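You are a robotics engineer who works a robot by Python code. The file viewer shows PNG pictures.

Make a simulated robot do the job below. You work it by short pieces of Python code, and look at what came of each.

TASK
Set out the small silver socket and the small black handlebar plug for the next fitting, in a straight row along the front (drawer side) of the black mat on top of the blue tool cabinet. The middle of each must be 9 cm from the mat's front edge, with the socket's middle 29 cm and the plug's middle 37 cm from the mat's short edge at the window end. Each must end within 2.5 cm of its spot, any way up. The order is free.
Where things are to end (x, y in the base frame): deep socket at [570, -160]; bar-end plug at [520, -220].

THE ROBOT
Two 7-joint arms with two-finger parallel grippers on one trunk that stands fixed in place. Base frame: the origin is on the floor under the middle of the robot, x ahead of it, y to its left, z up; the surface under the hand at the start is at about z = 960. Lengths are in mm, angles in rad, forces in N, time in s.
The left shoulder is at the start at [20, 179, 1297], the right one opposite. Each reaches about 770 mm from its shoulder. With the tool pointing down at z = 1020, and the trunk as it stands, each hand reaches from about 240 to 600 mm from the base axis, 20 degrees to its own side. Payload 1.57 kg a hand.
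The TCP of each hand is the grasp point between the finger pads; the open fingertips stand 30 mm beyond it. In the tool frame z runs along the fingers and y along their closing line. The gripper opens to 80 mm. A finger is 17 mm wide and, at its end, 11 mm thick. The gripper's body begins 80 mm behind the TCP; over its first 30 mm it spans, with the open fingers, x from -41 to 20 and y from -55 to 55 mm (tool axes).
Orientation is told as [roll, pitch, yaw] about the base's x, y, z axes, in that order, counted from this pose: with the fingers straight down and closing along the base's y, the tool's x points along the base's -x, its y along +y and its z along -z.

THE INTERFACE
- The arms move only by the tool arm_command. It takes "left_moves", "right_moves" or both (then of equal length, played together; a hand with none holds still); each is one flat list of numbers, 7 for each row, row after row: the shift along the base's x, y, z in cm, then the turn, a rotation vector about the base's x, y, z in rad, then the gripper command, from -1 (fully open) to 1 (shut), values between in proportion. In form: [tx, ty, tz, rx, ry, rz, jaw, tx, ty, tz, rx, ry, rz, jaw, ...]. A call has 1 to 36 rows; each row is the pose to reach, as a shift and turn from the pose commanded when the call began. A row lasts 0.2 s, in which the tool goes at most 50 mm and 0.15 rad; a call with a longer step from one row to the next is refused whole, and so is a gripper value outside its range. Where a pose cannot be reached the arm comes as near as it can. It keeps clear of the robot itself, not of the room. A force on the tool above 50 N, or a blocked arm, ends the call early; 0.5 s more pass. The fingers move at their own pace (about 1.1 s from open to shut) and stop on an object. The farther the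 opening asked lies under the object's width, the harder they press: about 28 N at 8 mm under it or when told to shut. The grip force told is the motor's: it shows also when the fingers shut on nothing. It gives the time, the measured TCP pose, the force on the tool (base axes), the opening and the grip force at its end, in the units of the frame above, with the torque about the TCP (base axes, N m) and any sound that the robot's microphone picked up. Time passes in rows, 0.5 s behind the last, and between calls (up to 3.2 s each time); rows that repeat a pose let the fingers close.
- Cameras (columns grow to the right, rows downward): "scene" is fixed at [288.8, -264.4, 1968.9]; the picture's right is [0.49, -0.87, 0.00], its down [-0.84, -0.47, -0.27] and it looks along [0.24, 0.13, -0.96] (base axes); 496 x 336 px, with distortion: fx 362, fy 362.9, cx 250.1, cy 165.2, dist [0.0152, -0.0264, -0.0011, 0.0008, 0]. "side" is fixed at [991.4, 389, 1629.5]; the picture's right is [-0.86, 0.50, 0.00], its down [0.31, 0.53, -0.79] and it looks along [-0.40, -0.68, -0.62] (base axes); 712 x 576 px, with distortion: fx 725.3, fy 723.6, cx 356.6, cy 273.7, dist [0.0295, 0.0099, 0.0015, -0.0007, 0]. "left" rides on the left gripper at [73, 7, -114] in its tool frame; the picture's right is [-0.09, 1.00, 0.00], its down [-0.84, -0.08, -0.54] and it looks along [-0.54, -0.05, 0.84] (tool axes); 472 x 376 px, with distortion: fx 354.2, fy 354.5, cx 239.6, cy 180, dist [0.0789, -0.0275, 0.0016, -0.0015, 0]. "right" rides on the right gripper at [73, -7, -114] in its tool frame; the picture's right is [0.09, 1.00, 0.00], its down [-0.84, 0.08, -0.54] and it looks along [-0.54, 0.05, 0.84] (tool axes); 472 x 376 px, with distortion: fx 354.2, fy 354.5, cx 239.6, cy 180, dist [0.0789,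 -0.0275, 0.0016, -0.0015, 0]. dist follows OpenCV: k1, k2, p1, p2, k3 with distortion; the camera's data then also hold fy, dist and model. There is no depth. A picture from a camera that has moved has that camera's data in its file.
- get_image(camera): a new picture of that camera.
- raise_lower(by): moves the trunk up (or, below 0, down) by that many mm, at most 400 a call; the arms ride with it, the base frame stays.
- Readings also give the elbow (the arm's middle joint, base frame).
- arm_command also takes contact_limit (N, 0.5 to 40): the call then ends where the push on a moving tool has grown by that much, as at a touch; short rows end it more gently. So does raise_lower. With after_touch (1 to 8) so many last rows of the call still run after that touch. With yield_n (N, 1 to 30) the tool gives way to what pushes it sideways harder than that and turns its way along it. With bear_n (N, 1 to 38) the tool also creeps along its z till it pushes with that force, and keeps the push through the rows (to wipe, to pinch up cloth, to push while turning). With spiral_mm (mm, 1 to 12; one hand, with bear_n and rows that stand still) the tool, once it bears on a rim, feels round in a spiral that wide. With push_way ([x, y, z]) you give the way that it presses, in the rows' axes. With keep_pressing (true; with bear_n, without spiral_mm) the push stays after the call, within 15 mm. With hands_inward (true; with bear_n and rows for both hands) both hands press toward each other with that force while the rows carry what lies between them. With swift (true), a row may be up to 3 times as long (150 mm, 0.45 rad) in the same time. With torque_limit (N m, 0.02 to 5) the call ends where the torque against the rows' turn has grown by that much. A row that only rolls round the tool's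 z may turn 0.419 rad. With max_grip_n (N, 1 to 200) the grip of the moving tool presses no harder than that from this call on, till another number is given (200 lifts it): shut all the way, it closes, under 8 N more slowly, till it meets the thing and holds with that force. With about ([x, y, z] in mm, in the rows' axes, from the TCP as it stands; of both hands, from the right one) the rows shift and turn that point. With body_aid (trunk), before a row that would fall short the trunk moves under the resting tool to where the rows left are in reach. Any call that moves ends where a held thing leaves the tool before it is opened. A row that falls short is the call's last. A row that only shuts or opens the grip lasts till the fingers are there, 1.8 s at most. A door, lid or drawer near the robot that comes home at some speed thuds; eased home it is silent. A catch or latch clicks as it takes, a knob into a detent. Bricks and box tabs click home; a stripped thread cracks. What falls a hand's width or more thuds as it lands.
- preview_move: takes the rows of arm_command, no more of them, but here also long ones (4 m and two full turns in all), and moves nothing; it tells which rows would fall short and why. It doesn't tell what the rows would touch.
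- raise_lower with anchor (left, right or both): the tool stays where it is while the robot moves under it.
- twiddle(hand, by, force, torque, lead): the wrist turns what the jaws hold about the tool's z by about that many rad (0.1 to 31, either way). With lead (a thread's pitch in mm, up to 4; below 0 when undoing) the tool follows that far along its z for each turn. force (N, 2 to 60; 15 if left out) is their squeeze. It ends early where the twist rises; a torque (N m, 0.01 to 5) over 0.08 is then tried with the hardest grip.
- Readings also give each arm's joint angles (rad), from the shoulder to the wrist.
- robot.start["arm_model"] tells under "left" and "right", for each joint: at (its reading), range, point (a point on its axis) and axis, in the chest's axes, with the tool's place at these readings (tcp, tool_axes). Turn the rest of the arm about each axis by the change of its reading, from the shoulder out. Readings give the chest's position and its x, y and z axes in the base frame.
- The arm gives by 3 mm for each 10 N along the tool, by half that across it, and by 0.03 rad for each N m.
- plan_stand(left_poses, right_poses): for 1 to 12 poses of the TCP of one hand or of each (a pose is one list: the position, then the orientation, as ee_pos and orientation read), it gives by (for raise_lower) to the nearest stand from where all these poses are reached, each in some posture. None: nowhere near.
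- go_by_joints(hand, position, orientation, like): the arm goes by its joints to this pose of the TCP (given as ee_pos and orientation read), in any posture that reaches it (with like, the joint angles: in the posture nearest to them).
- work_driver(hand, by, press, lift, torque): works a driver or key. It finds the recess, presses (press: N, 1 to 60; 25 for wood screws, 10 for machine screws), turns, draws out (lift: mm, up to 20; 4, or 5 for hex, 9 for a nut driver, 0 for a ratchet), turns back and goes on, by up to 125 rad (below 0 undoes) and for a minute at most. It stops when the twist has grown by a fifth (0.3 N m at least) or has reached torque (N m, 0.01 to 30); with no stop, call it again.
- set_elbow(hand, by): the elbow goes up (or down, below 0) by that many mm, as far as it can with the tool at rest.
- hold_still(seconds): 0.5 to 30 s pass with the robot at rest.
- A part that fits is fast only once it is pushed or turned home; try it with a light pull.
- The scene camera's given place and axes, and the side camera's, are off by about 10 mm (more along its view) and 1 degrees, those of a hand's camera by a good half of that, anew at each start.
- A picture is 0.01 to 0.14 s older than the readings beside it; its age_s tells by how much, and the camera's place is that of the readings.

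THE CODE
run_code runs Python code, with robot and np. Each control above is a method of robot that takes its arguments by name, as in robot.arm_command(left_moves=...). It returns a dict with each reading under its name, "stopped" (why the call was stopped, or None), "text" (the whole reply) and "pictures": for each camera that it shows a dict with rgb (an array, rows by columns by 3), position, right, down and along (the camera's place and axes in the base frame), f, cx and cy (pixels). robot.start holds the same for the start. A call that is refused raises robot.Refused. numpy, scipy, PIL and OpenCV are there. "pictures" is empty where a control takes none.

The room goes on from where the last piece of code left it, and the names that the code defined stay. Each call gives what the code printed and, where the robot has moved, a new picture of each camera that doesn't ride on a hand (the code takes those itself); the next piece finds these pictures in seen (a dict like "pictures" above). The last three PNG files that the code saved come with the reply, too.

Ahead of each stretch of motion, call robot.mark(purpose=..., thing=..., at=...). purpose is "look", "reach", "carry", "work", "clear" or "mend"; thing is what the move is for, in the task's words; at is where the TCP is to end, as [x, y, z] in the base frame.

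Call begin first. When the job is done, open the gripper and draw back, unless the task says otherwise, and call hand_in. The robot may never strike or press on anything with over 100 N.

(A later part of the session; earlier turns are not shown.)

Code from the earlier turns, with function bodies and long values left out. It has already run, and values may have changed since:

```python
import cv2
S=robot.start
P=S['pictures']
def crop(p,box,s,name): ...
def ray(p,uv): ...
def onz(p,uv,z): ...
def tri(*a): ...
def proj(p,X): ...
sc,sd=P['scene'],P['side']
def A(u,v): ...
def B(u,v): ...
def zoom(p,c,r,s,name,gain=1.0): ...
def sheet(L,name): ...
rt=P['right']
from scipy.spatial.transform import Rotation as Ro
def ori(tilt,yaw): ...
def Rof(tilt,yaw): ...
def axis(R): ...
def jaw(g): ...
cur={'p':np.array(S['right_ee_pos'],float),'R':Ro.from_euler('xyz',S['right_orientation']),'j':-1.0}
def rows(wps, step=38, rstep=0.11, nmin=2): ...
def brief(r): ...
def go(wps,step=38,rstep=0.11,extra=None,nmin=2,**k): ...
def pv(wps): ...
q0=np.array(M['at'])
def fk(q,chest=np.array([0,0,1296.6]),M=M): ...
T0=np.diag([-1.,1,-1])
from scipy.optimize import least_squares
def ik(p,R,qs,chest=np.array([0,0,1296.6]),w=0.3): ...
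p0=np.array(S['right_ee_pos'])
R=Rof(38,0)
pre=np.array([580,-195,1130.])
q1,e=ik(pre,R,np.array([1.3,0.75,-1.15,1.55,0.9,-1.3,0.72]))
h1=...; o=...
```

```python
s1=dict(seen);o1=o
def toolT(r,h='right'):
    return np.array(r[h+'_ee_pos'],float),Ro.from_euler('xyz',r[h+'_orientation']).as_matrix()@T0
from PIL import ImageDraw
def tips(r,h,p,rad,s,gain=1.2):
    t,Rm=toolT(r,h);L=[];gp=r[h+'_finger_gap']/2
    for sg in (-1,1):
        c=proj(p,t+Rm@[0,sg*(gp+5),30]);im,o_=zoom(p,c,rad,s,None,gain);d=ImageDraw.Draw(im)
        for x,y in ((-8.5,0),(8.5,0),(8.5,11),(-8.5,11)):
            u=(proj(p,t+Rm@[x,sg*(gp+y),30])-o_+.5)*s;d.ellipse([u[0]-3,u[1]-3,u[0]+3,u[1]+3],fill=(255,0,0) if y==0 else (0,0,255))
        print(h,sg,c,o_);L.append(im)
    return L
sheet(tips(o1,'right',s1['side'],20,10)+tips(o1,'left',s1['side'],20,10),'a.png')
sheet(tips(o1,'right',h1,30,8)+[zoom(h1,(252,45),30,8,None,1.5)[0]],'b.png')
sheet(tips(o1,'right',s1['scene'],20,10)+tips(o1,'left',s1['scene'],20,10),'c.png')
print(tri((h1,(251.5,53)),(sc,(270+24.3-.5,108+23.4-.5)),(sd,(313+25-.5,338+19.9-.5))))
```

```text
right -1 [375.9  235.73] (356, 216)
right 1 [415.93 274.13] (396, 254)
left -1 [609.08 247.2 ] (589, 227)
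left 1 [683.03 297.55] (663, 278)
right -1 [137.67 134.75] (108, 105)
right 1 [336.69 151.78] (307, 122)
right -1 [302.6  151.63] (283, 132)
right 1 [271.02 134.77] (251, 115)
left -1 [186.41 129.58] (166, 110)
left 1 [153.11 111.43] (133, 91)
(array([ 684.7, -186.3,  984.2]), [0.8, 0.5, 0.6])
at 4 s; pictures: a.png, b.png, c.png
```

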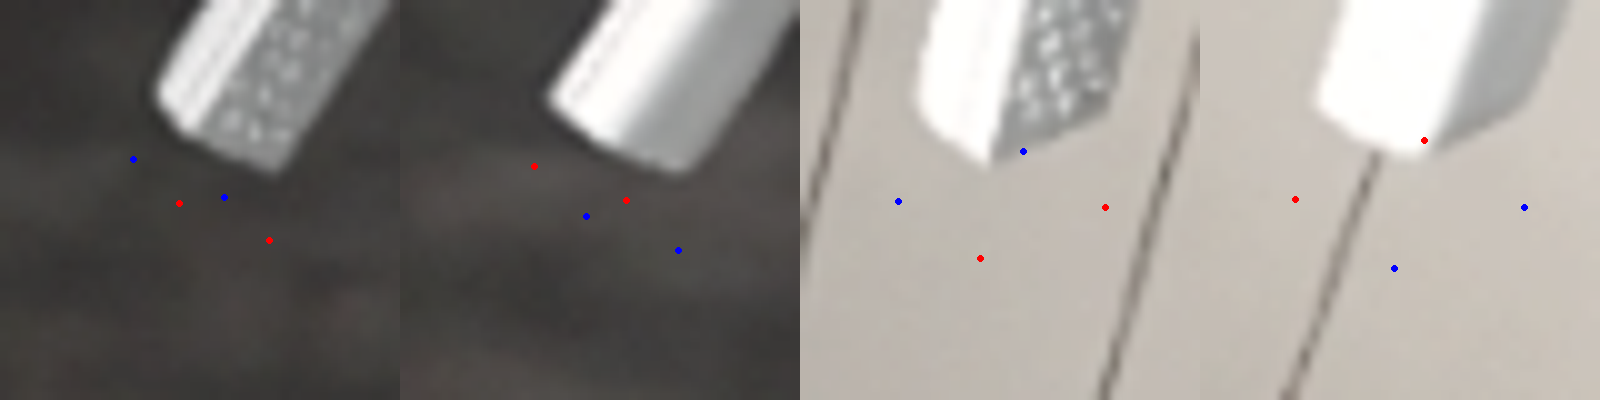

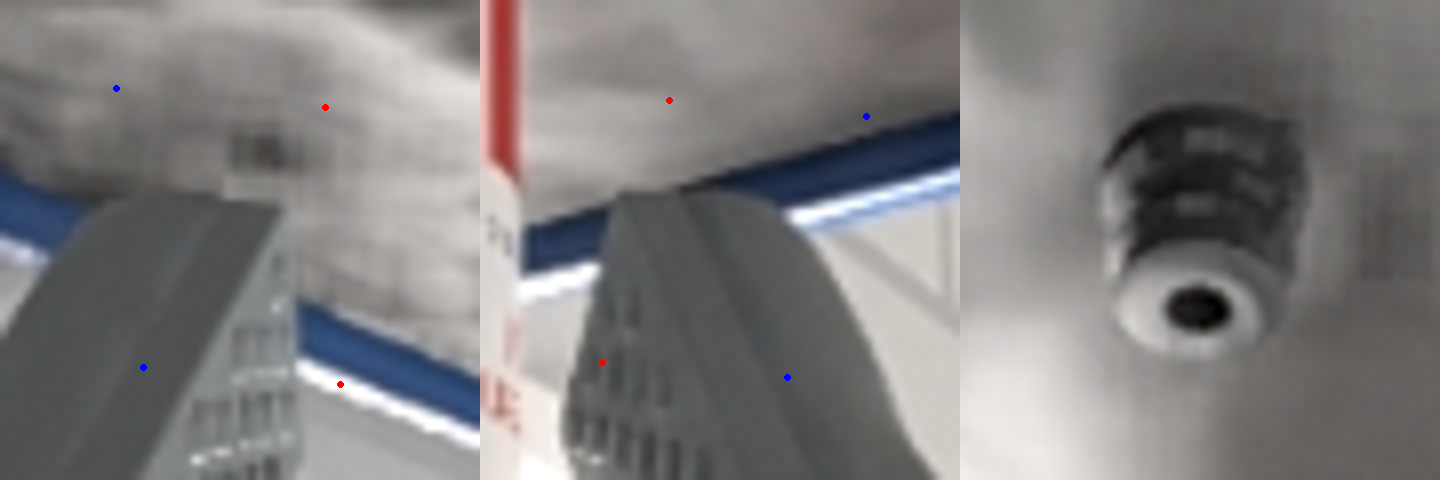

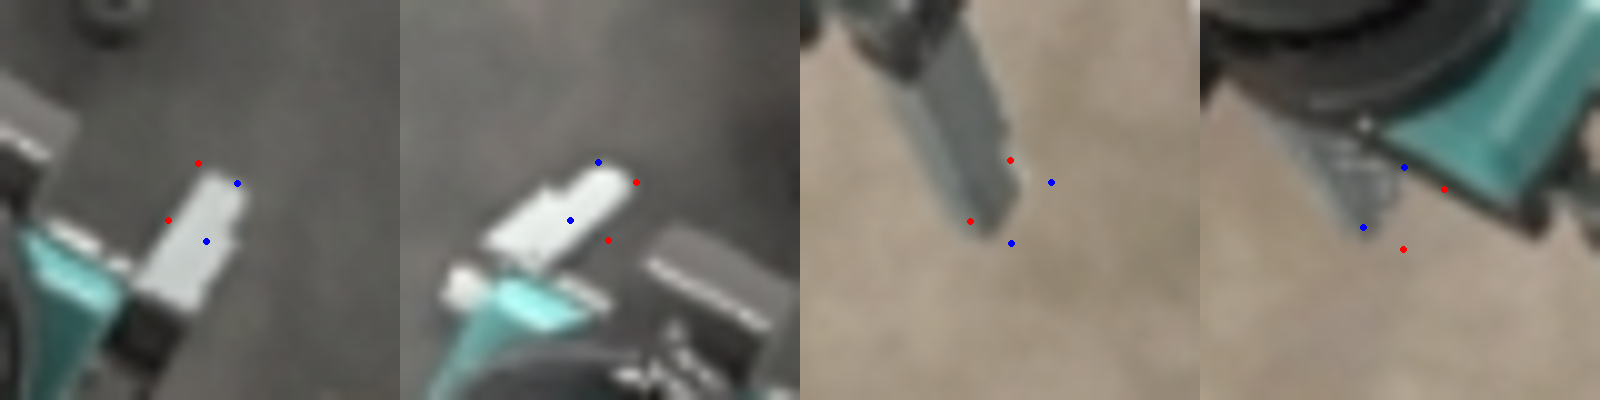

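```python
L=[]
for p in (sc,rt,h1):
    c=proj(p,[676,-326,968]);im,o_=zoom(p,c,24,10,None,1.0);L.append(im);print(c,o_)
sheet(L,'a.png')
L=[]
for p,c in ((sc,A(652,67)),(sd,(52,465)),(h1,(221,178))):
    im,o_=zoom(p,c,24,10,None,1.0);L.append(im);print(c,o_)
sheet(L,'b.png')
L=[]
for p,c in ((sc,A(86,195)),(sd,(463,556)),(P['left'],(298,217))):
    im,o_=zoom(p,c,20,12,None,1.0);L.append(im);print(c,o_)
sheet(L,'c.png')
```

```text
[334.71 157.55] (311, 134)
[254.34 246.4 ] (230, 222)
[70.47  7.27] (46, 0)
(352.625, 46.375) (329, 22)
(52, 465) (28, 441)
(221, 178) (197, 154)
(211.125, 78.375) (191, 58)
(463, 556) (443, 536)
(298, 217) (278, 197)
at 4 s; pictures: a.png, b.png, c.png
```

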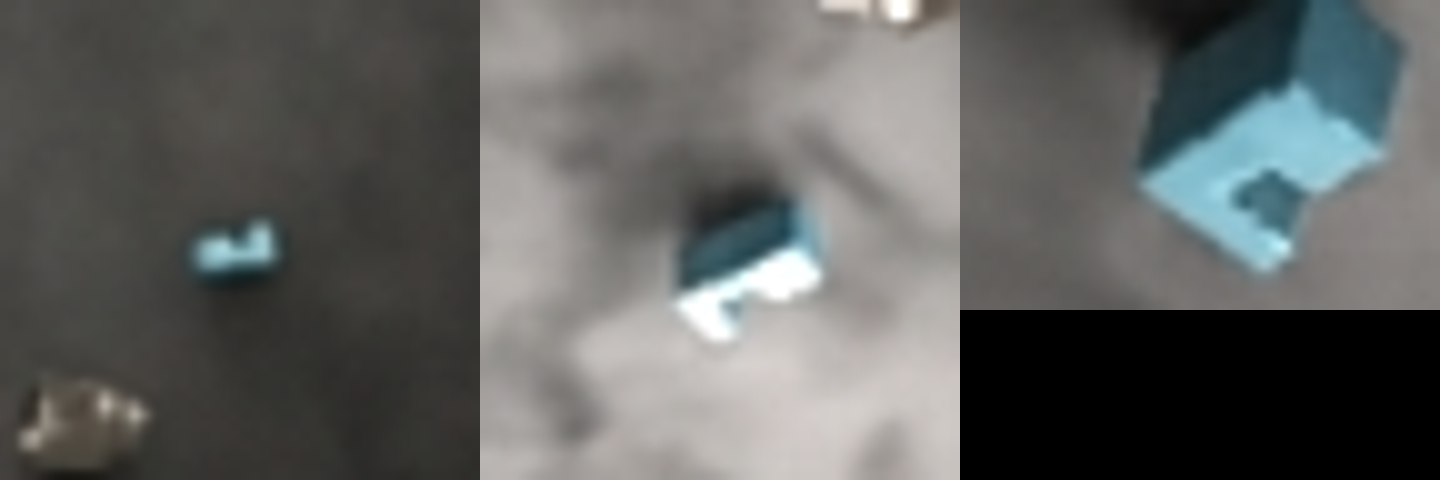

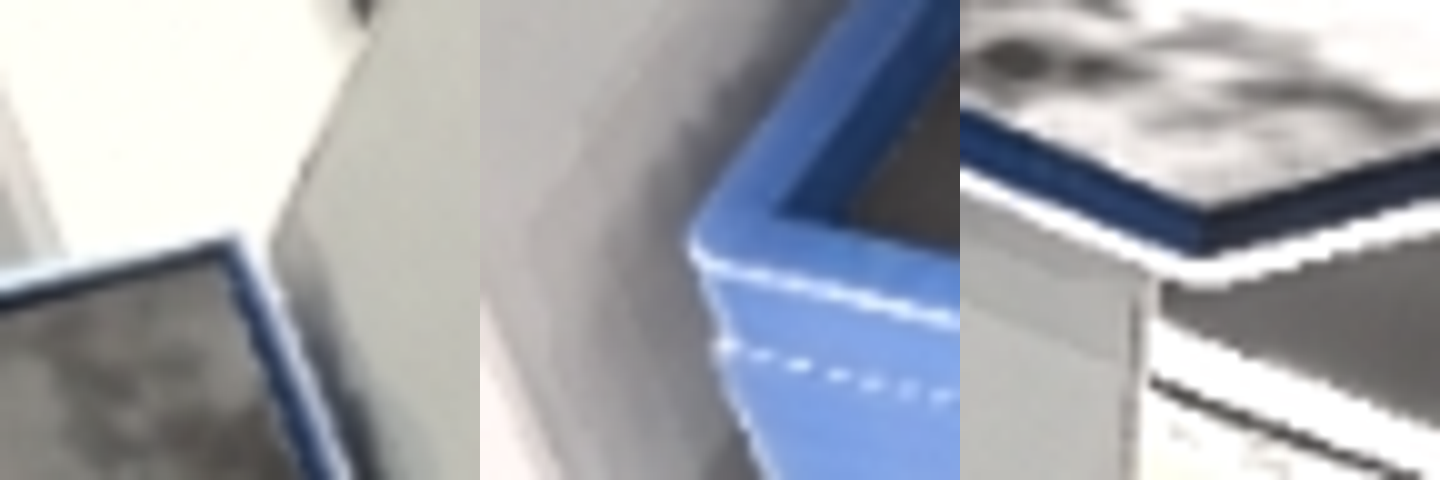

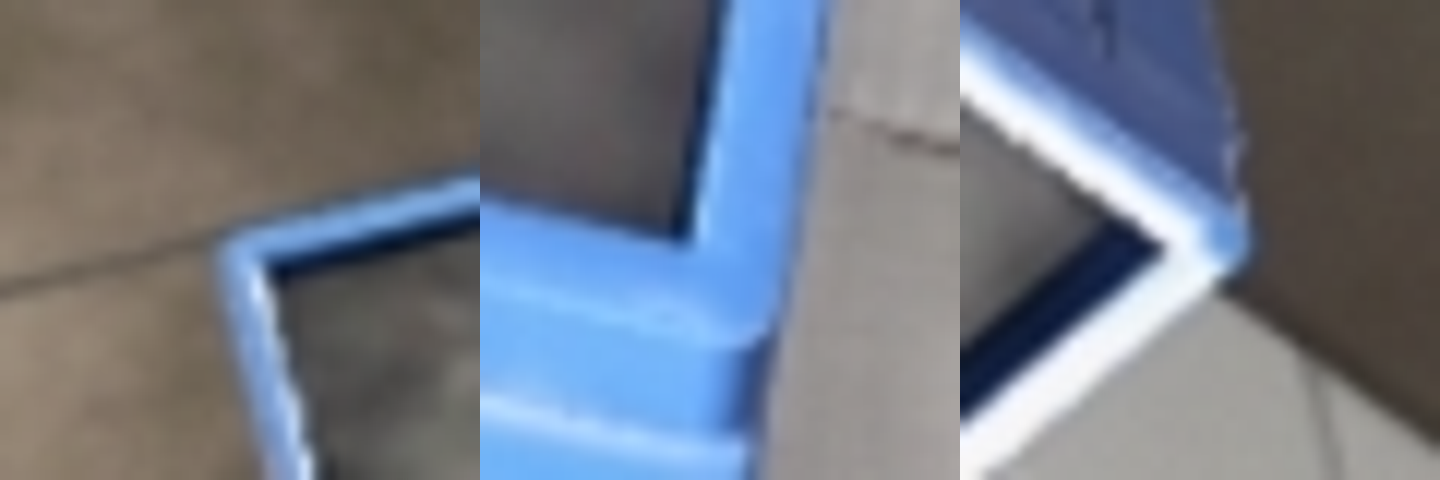

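```python
def Z(o,u,v,s): return (o[0]+u/s-.5,o[1]+v/s-.5)
CAM=['scene','side','right','left']
def corr(p,c):
    Bm=np.array([p['right'],p['down'],p['along']]).T
    B2=Bm@Ro.from_rotvec(c[3:]).as_matrix()
    q=dict(p);q.update(position=np.array(p['position'])+Bm@c[:3],right=B2[:,0],down=B2[:,1],along=B2[:,2]);return q
obs=[ # cam, picture, point, pixel, sigma
('scene',sc,'plug',Z((270,108),243,234,10),.5),('side',sd,'plug',Z((313,338),250,199,10),.5),('right',h1,'plug',Z((222,15),237,307,8),.6),
('scene',sc,'tealA',Z((311,134),279,257,10),.8),('right',rt,'tealA',Z((230,222),195,302,10),.8),('right',h1,'tealA',Z((46,0),180,182,10),.8),
('scene',sc,'tealB',Z((311,134),197,272,10),.8),('right',rt,'tealB',Z((230,222),328,245,10),.8),('right',h1,'tealB',Z((46,0),338,83,10),.8),
('scene',sc,'BW',Z((329,22),228,244,10),.7),('side',sd,'BW',Z((28,441),295,214,10),.7),('right',h1,'BW',Z((197,154),240,258,10),.7),
('scene',sc,'FW',Z((191,58),255,262,12),.7),('side',sd,'FW',Z((443,536),212,248,12),.7),('left',P['left'],'FW',Z((278,197),212,248,12),.7),
('scene',sc,'sock',A(516,586),1),('side',sd,'sock',B(592,186),1),('right',rt,'sock',Z((250,184),245,305,10),1),
('scene',sc,'BE',A(990,920),1.2),('side',sd,'BE',(269.5,168),1.2),('scene',sc,'FE',A(333,1111),1.2),('side',sd,'FE',(520,202),1.5),
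]
fing=[ # cam,pic,reading,hand,(sign,x,y),pixel
('side',s1['side'],o1,'right',(-1,-1),Z((356,216),195,140,10),1),('side',s1['side'],o1,'right',(-1,1),Z((356,216),275,176,10),1),
('side',s1['side'],o1,'right',(1,-1),Z((396,254),148,100,10),1),
('side',s1['side'],o1,'left',(-1,-1),Z((589,227),190,165,10),1),('side',s1['side'],o1,'left',(-1,1),Z((589,227),308,112,10),1),('side',s1['side'],o1,'left',(1,-1),Z((663,278),115,105,10),1),
('right',h1,o1,'right',(-1,1),Z((108,105),283,205,8),1),('right',h1,o1,'right',(-1,-1),Z((108,105),303,445,8),2),
('right',h1,o1,'right',(1,1),Z((307,122),138,193,8),1),('right',h1,o1,'right',(1,-1),Z((307,122),82,425,8),2),
('scene',s1['scene'],o1,'right',(-1,-1),Z((283,132),210,168,10),1),('scene',s1['scene'],o1,'right',(1,-1),Z((251,115),238,185,10),1),
]
def ba(sig_len=1.0):
    names=sorted({o[2] for o in obs})
    X0=np.array([tri(*[(o[1],o[3]) for o in obs if o[2]==n])[0] for n in names])
    def f(x):
        C=dict(zip(CAM,x[:24].reshape(4,6)));X=dict(zip(names,x[26:].reshape(-1,3)));r=[]
        for c,p,n,uv,s in obs: r+=list((proj(corr(p,C[c]),X[n])-uv)/s)
        for c,p,rd,h,(sg,sx),uv,s in fing:
            t,Rm=toolT(rd,h);r+=list((proj(corr(p,C[c]),t+Rm@[sx*x[25],sg*rd[h+'_finger_gap']/2,x[24]])-uv)/s)
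        for c in CAM:
            k=1 if c in('scene','side') else .55
            r+=list(C[c]/(k*np.array([7,7,12,.012,.012,.012])))
        r+=[(x[24]-30)/sig_len,(x[25]-8)/1]
        zs=np.array([X[n][2] for n in('FW','BW','BE','FE')]);r+=list((zs-zs.mean())/1.0)
        return np.array(r)
    o=least_squares(f,np.r_[np.zeros(24),30,8,X0.ravel()],x_scale='jac')
    sdv=np.sqrt(np.diag(np.linalg.inv(o.jac.T@o.jac)))
    C=dict(zip(CAM,o.x[:24].reshape(4,6)));X=dict(zip(names,o.x[26:].reshape(-1,3)))
    print('cost',2*o.cost,'tip',o.x[24:26])
    for c in CAM:print(c,C[c][:3],np.degrees(C[c][3:]))
    for n,s in zip(names,sdv[26:].reshape(-1,3)):print(n,X[n],s)
    return C,X
C,X=ba(5);C,X=ba(1)
print('mat z at BW',tri((corr(h1,C['right']),Z((197,154),240,208,10)),(corr(sc,C['scene']),Z((329,22),222,262,10))))
```

```text
cost 16.259705067934036 tip [29.53  7.79]
scene [ 0.29 -0.13 22.78] [ 0.13  0.07 -0.38]
side [ 4.23  8.44 -0.22] [ 0.05 -0.37  0.14]
right [ 2.58 -3.78 -1.71] [ 0.12 -0.02 -0.07]
left [ 0.81 -1.42  0.05] [ 0.12  0.06 -0.02]
BE [ 558.19 -675.39  968.68] [3.   3.81 2.42]
BW [1026.28 -205.19  968.38] [2.79 2.01 2.14]
FE [ 244.05 -359.8   968.56] [3.25 3.1  2.41]
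FW [712.77 108.14 968.87] [2.29 1.38 2.31]
plug [ 687.75 -184.56  976.03] [1.73 0.82 1.82]
sock [ 605.27 -305.34  972.55] [1.74 1.51 2.65]
tealA [ 678.92 -330.77  969.3 ] [2.52 1.51 3.04]
tealB [ 663.83 -313.31  972.11] [2.48 1.39 3.02]
cost 16.308330037627215 tip [29.89  7.79]
scene [ 0.32 -0.08 22.83] [ 0.14  0.07 -0.38]
side [ 4.05  8.59 -0.5 ] [ 0.04 -0.37  0.15]
right [ 2.59 -4.03 -1.48] [ 0.1  -0.02 -0.05]
left [ 0.86 -1.39  0.02] [ 0.11  0.07 -0.02]
BE [ 558.4  -675.45  968.41] [2.84 3.8  2.08]
BW [1026.69 -205.21  968.13] [2.08 2.01 1.83]
FE [ 244.21 -359.75  968.28] [3.17 3.09 2.07]
FW [713.08 108.27 968.59] [1.82 1.24 1.94]
plug [ 688.03 -184.53  975.74] [1.18 0.81 1.24]
sock [ 605.47 -305.36  972.19] [1.47 1.51 2.06]
tealA [ 679.18 -330.8   968.94] [2.22 1.51 2.57]
tealB [ 664.08 -313.33  971.76] [2.19 1.39 2.56]
mat z at BW (array([1028.8, -205.7,  957.2]), [0.3, 0.3])
at 4 s; pictures: none, as the robot has not moved
```

```python
hc=corr(h1,C['right'])
o_,d_=ray(hc,Z((222,15),245,105,8))
for r_ in (8,10): print('plug base',o_+d_*(688-r_-o_[0])/d_[0])
z=axis(R);g=np.array([688,-184.5,969])-24*z
w=[(g-70*z+[0,0,8],R,jaw(50)),(g-18*z,R,jaw(46))]
pv(w+[(g,R,jaw(46)),(g+[-20,-5,40],R,0),(g+[-150,-33,40],R,0),(g+[-168,-35,0],R,0)])
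r_=rows(w+[(g,R,jaw(46))]);txt=robot.preview_move(right_moves=[float(x) for x in r_.ravel()])['text'];print(txt)
if 'short' not in txt or 'no row' in txt.lower():
    o2=go(w,step=32)
    h2=robot.get_image(camera='right')['pictures']['right'];crop(h2,(0,0,472,376),2,'a.png')
```

```text
plug base [ 680.   -185.51  957.89]
plug base [ 678.   -185.63  959.74]
14 every row is in reach
every row is in reach
{'stopped': None, 't': 6.1, 'right_ee_pos': [662.8, -184.6, 1002.0], 'right_orientation': [0.005, -0.662, 0.001], 'right_contact_force': [0.0, -0.1, 0.3], 'right_finger_gap': 45.6, 'right_grip_force': 0.1, 'right_elbow': [279.8, -270.6, 1198.7], 'right_joint angles': [1.171, 0.412, -1.19, 0.888, 0.838, -0.902, 0.541], 'chest position': [-0.3, 0.7, 1296.6]}
   right joints allow a turn about the tool's z of: [3.491, -3.665]
at 6 s; pictures: scene, side, a.png
```

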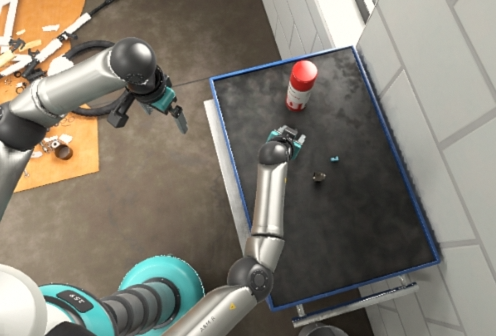

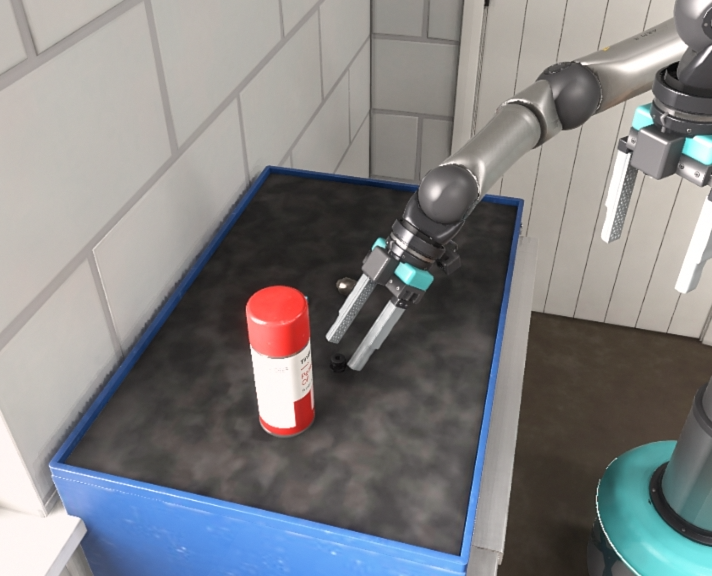

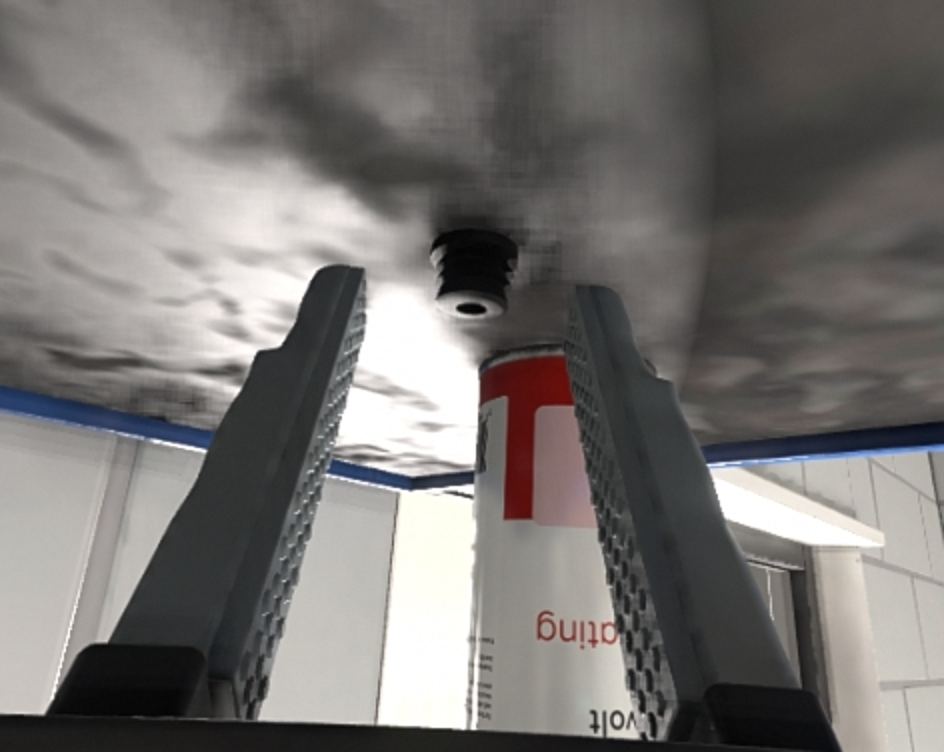

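```python
obs.append(('right',h2,'plug',(472/2-.25,309/2-.25),.5))
obs.append(('right',h2,'BW',(411/2-.25,490/2-.25),1))
fing+= [('right',h2,o2,'right',(-1,1),(364/2-.25,268/2-.25),1),('right',h2,o2,'right',(1,1),(577/2-.25,286/2-.25),1)]
C,X=ba(1)
hc=corr(h2,C['right'])
print('dia',np.linalg.norm(hc['position']-(X['plug']-[0,0,16]))*(87/2)/354)
o_,d_=ray(hc,(476/2,229/2))
for r_ in (10,11,12): print('plug base',o_+d_*(X['plug'][0]-r_-o_[0])/d_[0])
zoom(h2,(236,138),45,8,'a.png',1.8);
```

```text
cost 28.2931144240393 tip [29.85  7.63]
scene [ 1.06  0.4  23.65] [ 0.18  0.01 -0.51]
side [ 4.63  9.45 -0.36] [ 0.08 -0.4   0.02]
right [ 1.98 -4.64 -0.46] [-0.02  0.18  0.11]
left [ 1.19 -1.56 -0.09] [ 0.13  0.1  -0.03]
BE [ 559.49 -674.31  968.67] [2.76 3.56 1.76]
BW [1026.42 -203.27  968.3 ] [2.   1.39 1.35]
FE [ 244.84 -359.83  968.57] [3.07 3.02 1.76]
FW [712.57 108.85 968.84] [1.79 1.18 1.65]
plug [ 688.13 -183.52  976.13] [1.16 0.3  0.92]
sock [ 605.75 -304.53  972.49] [1.45 1.32 1.92]
tealA [ 680.13 -329.72  968.36] [2.14 1.26 2.49]
tealB [ 664.91 -312.28  971.33] [2.11 1.14 2.49]
dia 21.546809971510708
plug base [ 678.13 -183.89  960.57]
plug base [ 677.13 -183.94  961.15]
plug base [ 676.13 -183.99  961.72]
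at 6 s; pictures: a.png
```

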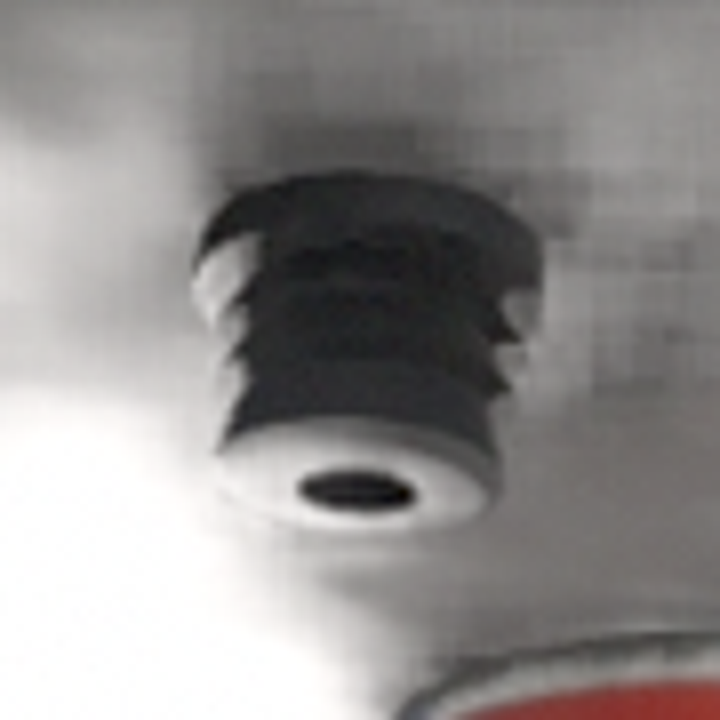

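```python
g=np.array([692.5,-183.7,969.3])-30*z;print(g)
robot.mark(purpose='reach',thing='small black handlebar plug',at=[float(x) for x in g])
o3=go([(g,R,jaw(36))],extra=[1,1],max_grip_n=15)
h3=robot.get_image(camera='right')['pictures']['right'];crop(h3,(0,0,472,376),2,'a.png')
```

```text
[ 674.03 -183.7   992.94]
{'stopped': None, 't': 8.2, 'right_ee_pos': [673.7, -183.1, 992.3], 'right_orientation': [0.007, -0.661, -0.004], 'right_contact_force': [-0.3, -0.2, 0.7], 'right_finger_gap': 21.9, 'right_grip_force': 13.6, 'right_elbow': [286.0, -250.4, 1196.9], 'right_joint angles': [1.182, 0.339, -1.182, 0.735, 0.86, -0.848, 0.471], 'chest position': [-0.4, 0.6, 1296.6]}
   right joints allow a turn about the tool's z of: [3.142, -3.491]
at 8 s; pictures: scene, side, a.png
```

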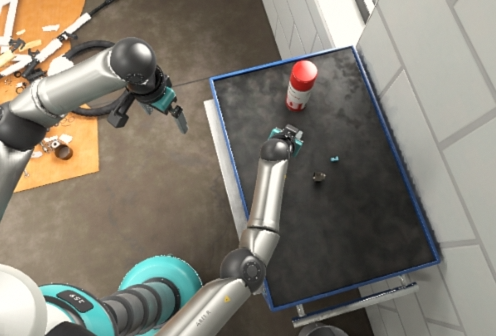

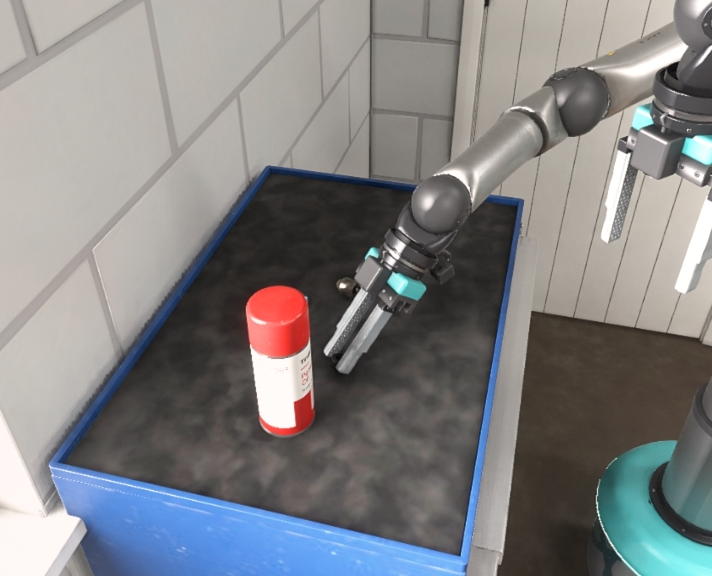

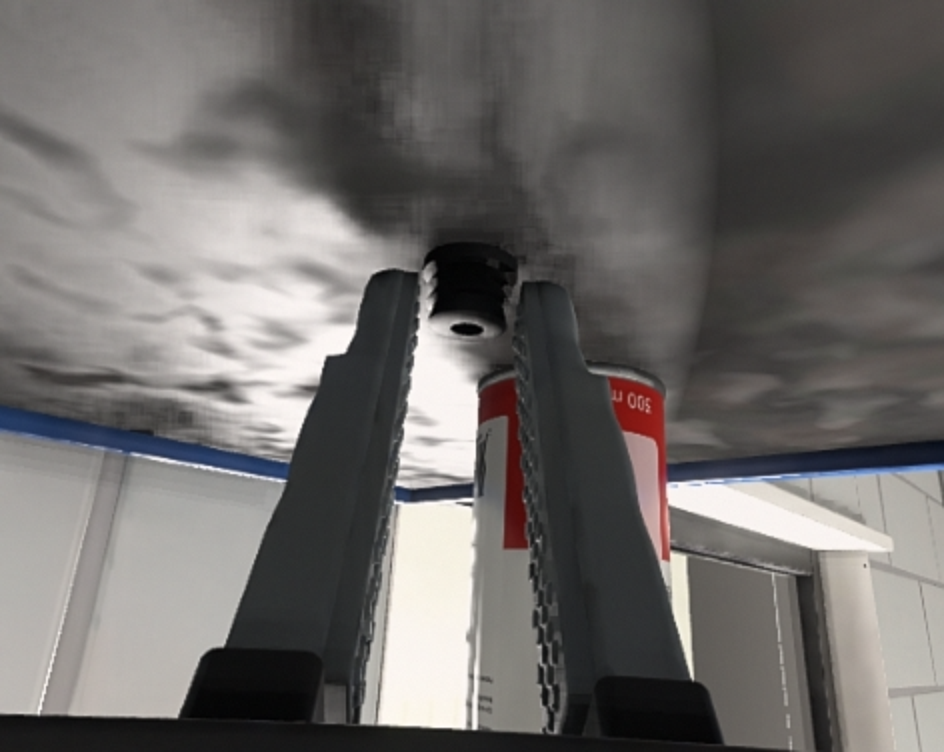

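```python
d_=X['FE']-X['FW'];d_[2]=0;d_/=np.linalg.norm(d_);n_=np.array([-d_[1],d_[0],0])
spotS=X['FW']+290*d_+90*n_;spotP=X['FW']+370*d_+90*n_;print(spotS,spotP)
pl=np.array([516.5-14.4,-217.5,g[2]])
robot.mark(purpose='carry',thing='small black handlebar plug',at=[float(x) for x in pl])
o4=go([(g+[-6,-1,22],R,1),(g+[-45,-9,40],R,1),(pl+[35,7,38],R,1),(pl+[2,0,18],R,1),(pl+[0,0,7],R,1)],step=28)
h4=robot.get_image(camera='right')['pictures']['right'];crop(h4,(0,0,472,376),2,'a.png')
sheet([zoom(h3,(236,142),40,8,None,1.8)[0],zoom(h4,(236,142),40,8,None,1.8)[0]],'b.png')
```

```text
[ 571.42 -159.99  968.84] [ 514.91 -216.62  968.84]
{'stopped': None, 't': 10.7, 'right_ee_pos': [502.3, -218.0, 1001.8], 'right_orientation': [0.007, -0.661, -0.004], 'right_contact_force': [0.3, 0.5, -0.2], 'right_finger_gap': 21.9, 'right_grip_force': 13.3, 'right_elbow': [175.3, -404.0, 1196.4], 'right_joint angles': [0.942, 0.962, -1.222, 1.873, 0.637, -1.096, 1.018], 'chest position': [-0.3, -0.4, 1298.5]}
   right joints allow a turn about the tool's z of: [3.316, -4.712]
at 11 s; pictures: scene, side, a.png, b.png
```

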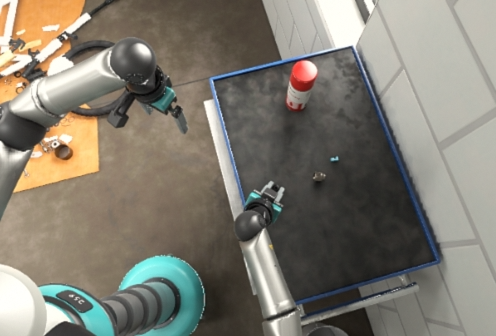

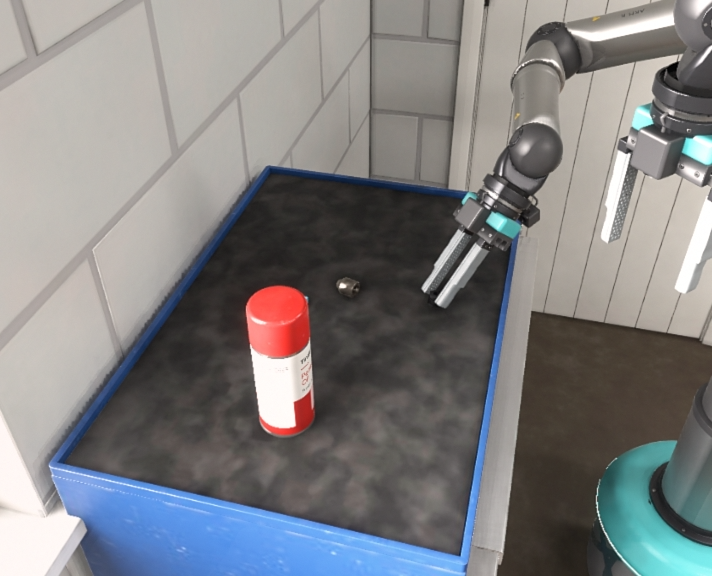

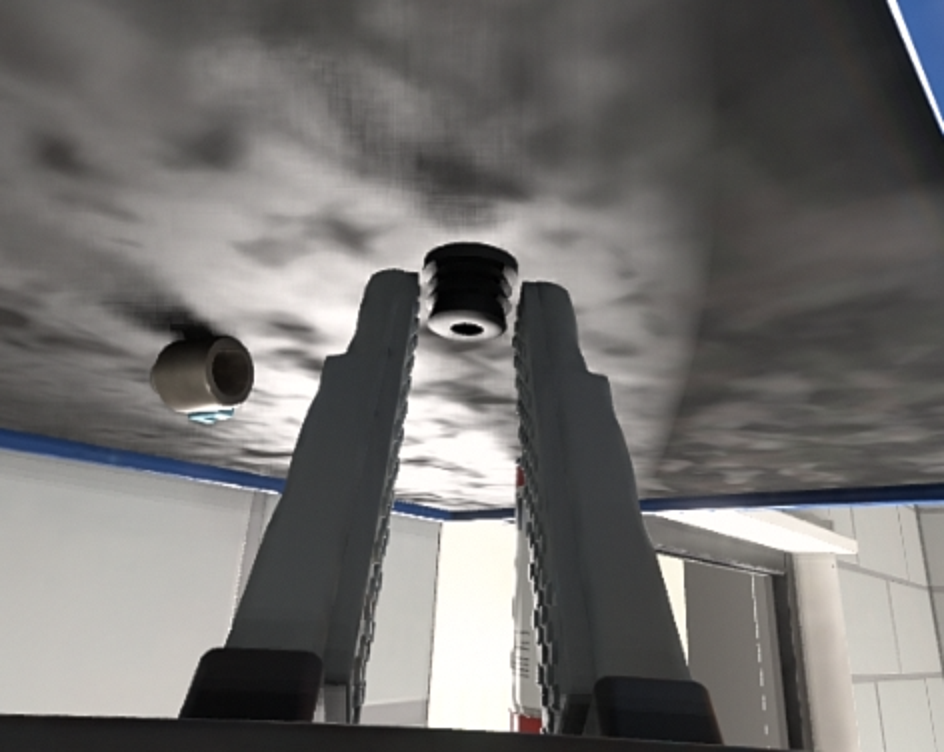

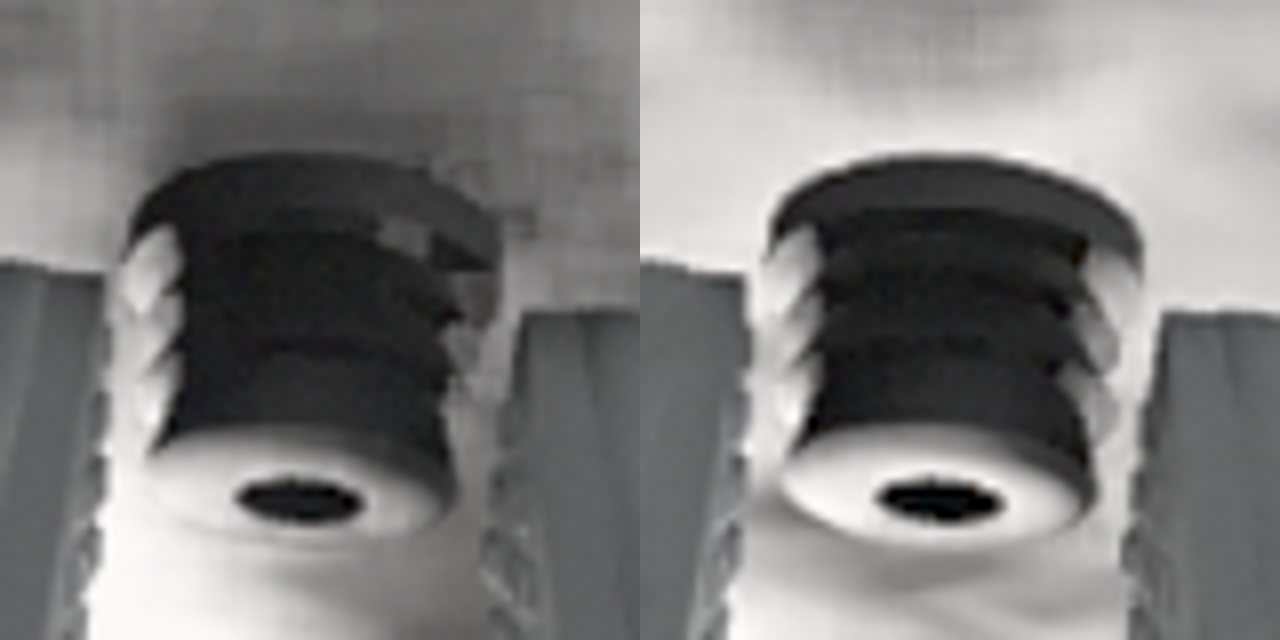

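```python
o5=go([(pl+[0,0,-1.5],R,1)],nmin=3,contact_limit=3)
h5=robot.get_image(camera='right')['pictures']['right']
im,oo=zoom(h4,(101,189),36,12,None,1.5);print(oo)
sheet([im,zoom(h5,(236,142),40,8,None,1.8)[0]],'a.png')
```

```text
{'stopped': None, 't': 11.6, 'right_ee_pos': [502.1, -217.6, 993.5], 'right_orientation': [0.006, -0.663, -0.005], 'right_contact_force': [0.5, 0.0, 0.4], 'right_finger_gap': 21.9, 'right_grip_force': 13.5, 'right_elbow': [177.4, -402.2, 1188.9], 'right_joint angles': [0.927, 0.956, -1.225, 1.855, 0.62, -1.077, 1.021], 'chest position': [-0.3, -0.4, 1298.5]}
   right joints allow a turn about the tool's z of: [3.316, -4.712]
(65, 153)
at 12 s; pictures: scene, side, a.png
```

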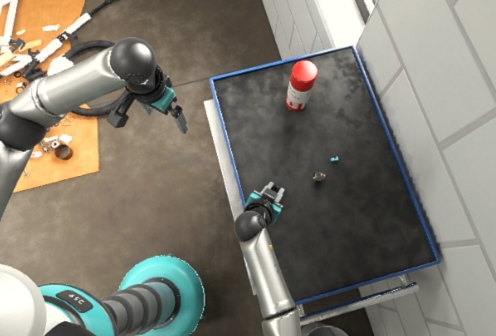

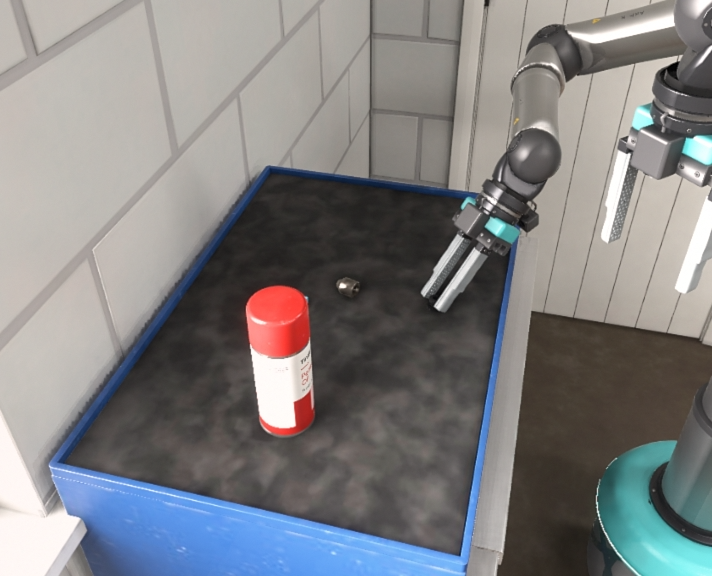

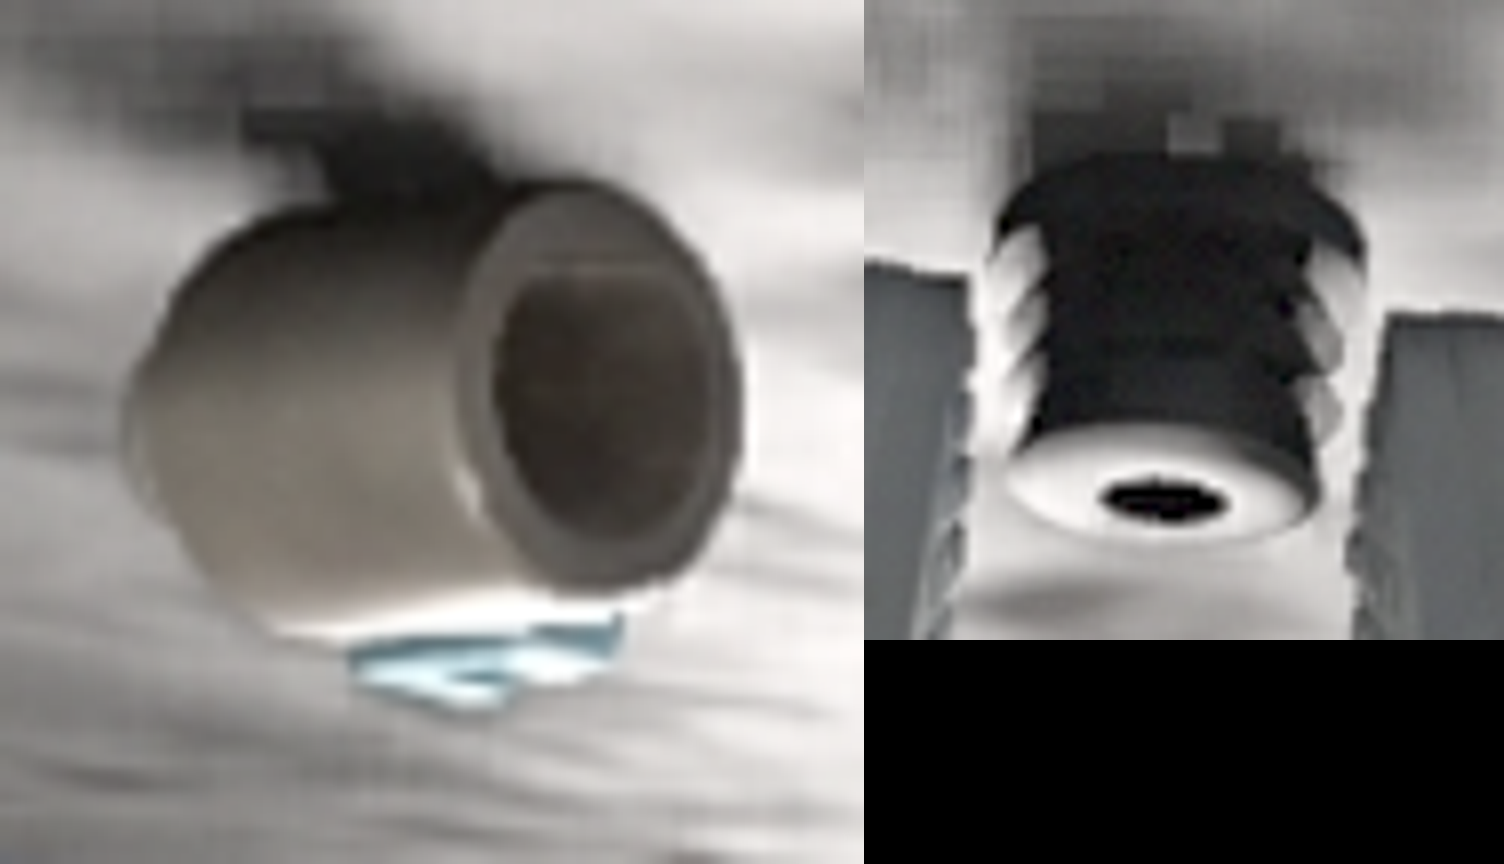

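```python
from scipy.spatial import ConvexHull
sil=[(corr(h4,C['right']),[Z((65,153),u,v,12) for u,v in((570,178),(660,215),(722,300),(744,400),(722,510),(670,575),(300,205),(220,245),(165,325),(123,430),(140,490),(200,570),(280,635))]),
(corr(rt,C['right']),[Z((250,184),u-960,v,10) for u,v in((1275,198),(1305,260),(1330,370),(1250,398),(1185,413),(1100,390),(1085,310),(1135,240))]),
(corr(sd,C['side']),[Z((324,264),u-480,v,10) for u,v in((700,130),(830,175),(843,235),(815,300),(765,337),(645,295),(600,205),(625,158))])]
face=[Z((65,153),u,v,12) for u,v in((500,215),(460,310),(455,400),(475,490),(530,570),(600,600))]
ang=np.linspace(0,2*np.pi,48,endpoint=False)
def circ(c,a,r):
    e=np.array([-a[1],a[0],0]);return c+r*(np.outer(np.cos(ang),e)+np.outer(np.sin(ang),[0,0,1]))
def pj(p,Xs):
    K=np.array([[p['f'],0,p['cx']],[0,p['fy'],p['cy']],[0,0,1]])
    c=(Xs-p['position'])@np.array([p['right'],p['down'],p['along']]).T
    return cv2.projectPoints(c,np.zeros(3),np.zeros(3),K,np.array(p['dist']))[0][:,0]
def sdist(U,pts):
    E=ConvexHull(U).equations;return (np.array(pts)@E[:,:2].T+E[:,2]).max(1)
def fs(x):
    c=x[:3];a=np.array([np.cos(x[3]),np.sin(x[3]),0]);r1,l1,r2,l=x[4:8]
    Xs=np.vstack([circ(c,a,r1),circ(c-l1*a,a,r1),circ(c-l*a,a,r2)])
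    r=[]
    for i,(p,pts) in enumerate(sil):
        off=x[8+2*(i-1):10+2*(i-1)] if i else 0
        r+=list(sdist(pj(p,Xs)+off,pts)/.4)
    r+=list(sdist(pj(sil[0][0],circ(c,a,r1)),face)/.4)
    return np.r_[r,x[8:]/1.0]
os_=least_squares(fs,[600,-293,972,2.05,12,22,8,31,0,0,0,0],x_scale='jac');x=os_.x
print(x,np.degrees(x[3]),os_.cost,np.sqrt(np.diag(np.linalg.inv(os_.jac.T@os_.jac))))
aS=np.array([np.cos(x[3]),np.sin(x[3]),0]);cS=x[:3]-aS*x[7]/2;print('centre',cS)
```

```text
[ 602.64 -291.88  970.71    2.03   11.7    20.32    4.41   29.79   -0.34    0.54    1.06   -2.18] 116.06484523098084 25.699737537369263 [1.02 0.32 0.32 0.01 0.1  0.4  1.54 1.76 0.44 0.46 0.73 0.32]
centre [ 609.18 -305.26  970.71]
at 12 s; pictures: none, as the robot has not moved
```

```python
R2=Rof(30,26);z2=axis(R2);g2=cS+6*z2-30*z2;print(g2)
b=cur['p']+[0,0,-1.2]
w=[(b+[-8,0,22],R,jaw(44)),(b+[-2,-8,48],Rof(37,3),jaw(50)),(g2-75*z2+[0,8,-8],Rof(32,21),jaw(56)),(g2-45*z2,R2,jaw(56)),(g2-24*z2,R2,jaw(56))]
pv(w+[(g2,R2,jaw(56))])
robot.mark(purpose='clear',thing='small black handlebar plug',at=[float(v) for v in b+[-8,0,22]])
o6=go([(b,R,1)],nmin=1,extra=[jaw(30),jaw(42)])
print(o6['right_finger_gap'])
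if o6['stopped'] is None and o6['right_finger_gap']>32:
    robot.mark(purpose='reach',thing='small silver socket',at=[float(v) for v in g2])
    o7=go(w,step=28)
    h7=robot.get_image(camera='right')['pictures']['right'];crop(h7,(0,0,472,376),2,'a.png')
```

```text
[ 598.4  -310.52  991.49]
9 every row is in reach
{'stopped': None, 't': 12.7, 'right_ee_pos': [502.9, -216.7, 989.1], 'right_orientation': [0.006, -0.663, -0.005], 'right_contact_force': [0.0, -0.8, -0.1], 'right_finger_gap': 42.0, 'right_grip_force': 0.0, 'right_elbow': [179.3, -400.2, 1191.7], 'right_joint angles': [0.925, 0.953, -1.227, 1.854, 0.618, -1.077, 1.023], 'chest position': [-0.3, -0.4, 1298.5]}
   right joints allow a turn about the tool's z of: [3.316, -4.712]
42.0
{'stopped': None, 't': 15.1, 'right_ee_pos': [588.6, -315.5, 1013.0], 'right_orientation': [0.003, -0.524, 0.451], 'right_contact_force': [-0.7, -0.1, 1.2], 'right_finger_gap': 56.2, 'right_grip_force': 0.1, 'right_elbow': [228.4, -372.1, 1218.7], 'right_joint angles': [1.14, 0.808, -1.122, 1.0, 1.442, -1.026, -0.372], 'chest position': [-0.2, -0.3, 1298.5]}
   right joints allow a turn about the tool's z of: [3.316, -2.618]
at 15 s; pictures: scene, side, a.png
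```

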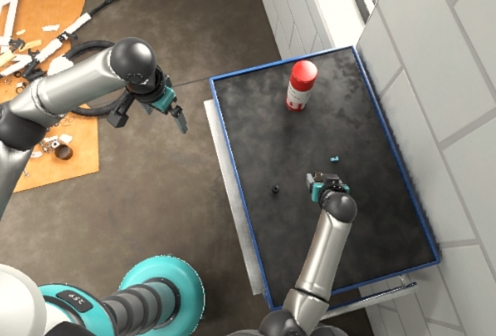

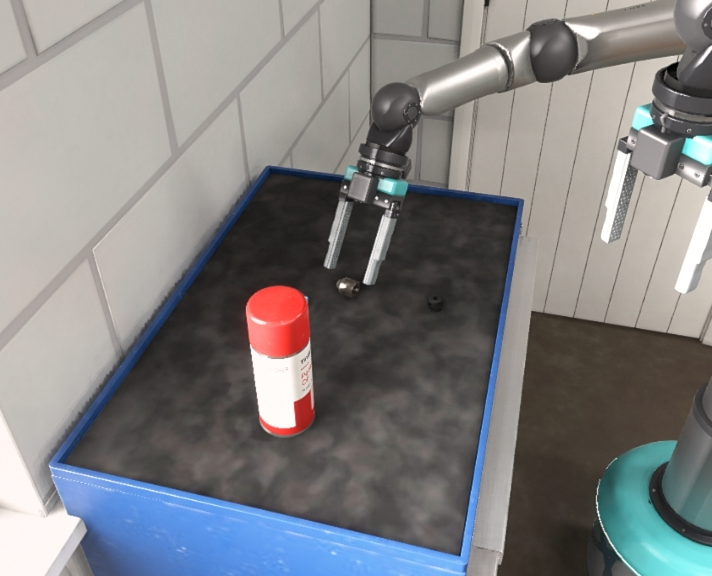

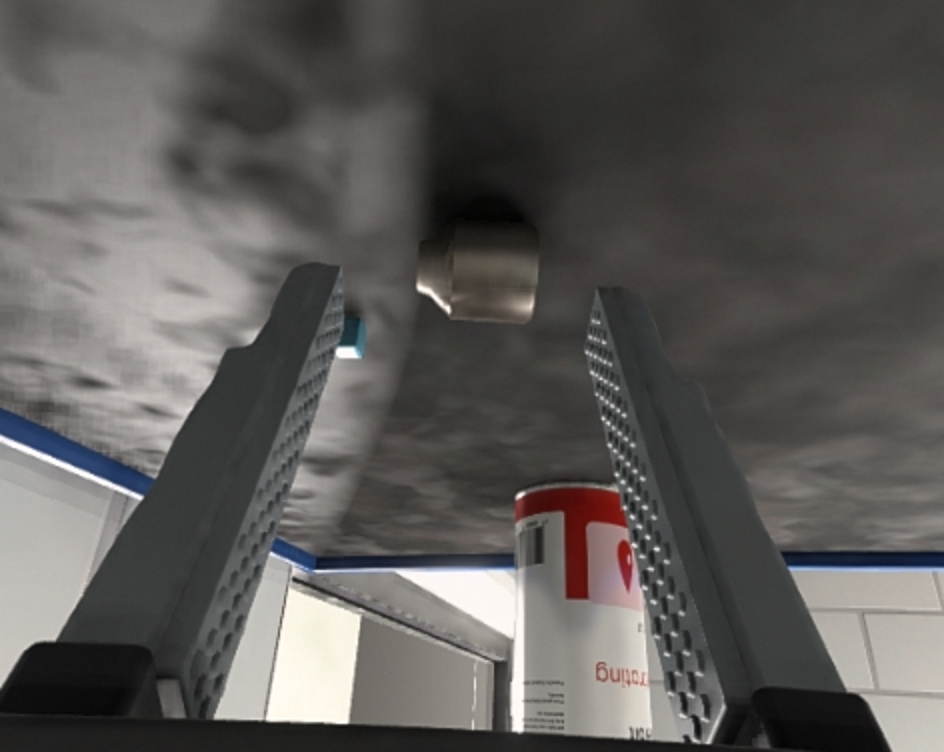

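```python
im,oo=zoom(h7,(239,136),40,10,'a.png',1.6);print(oo)
hc=corr(h7,C['right'])
d=ImageDraw.Draw(im)
for u in (pj(hc,np.vstack([circ(x[:3],aS,x[4]),circ(x[:3]-x[5]*aS,aS,x[4]),circ(x[:3]-x[7]*aS,aS,x[6])]))-oo+.5)*10: d.ellipse([u[0]-2,u[1]-2,u[0]+2,u[1]+2],fill=(255,0,0))
im.save('a.png')
```

```text
(199, 96)
at 15 s; pictures: a.png
```

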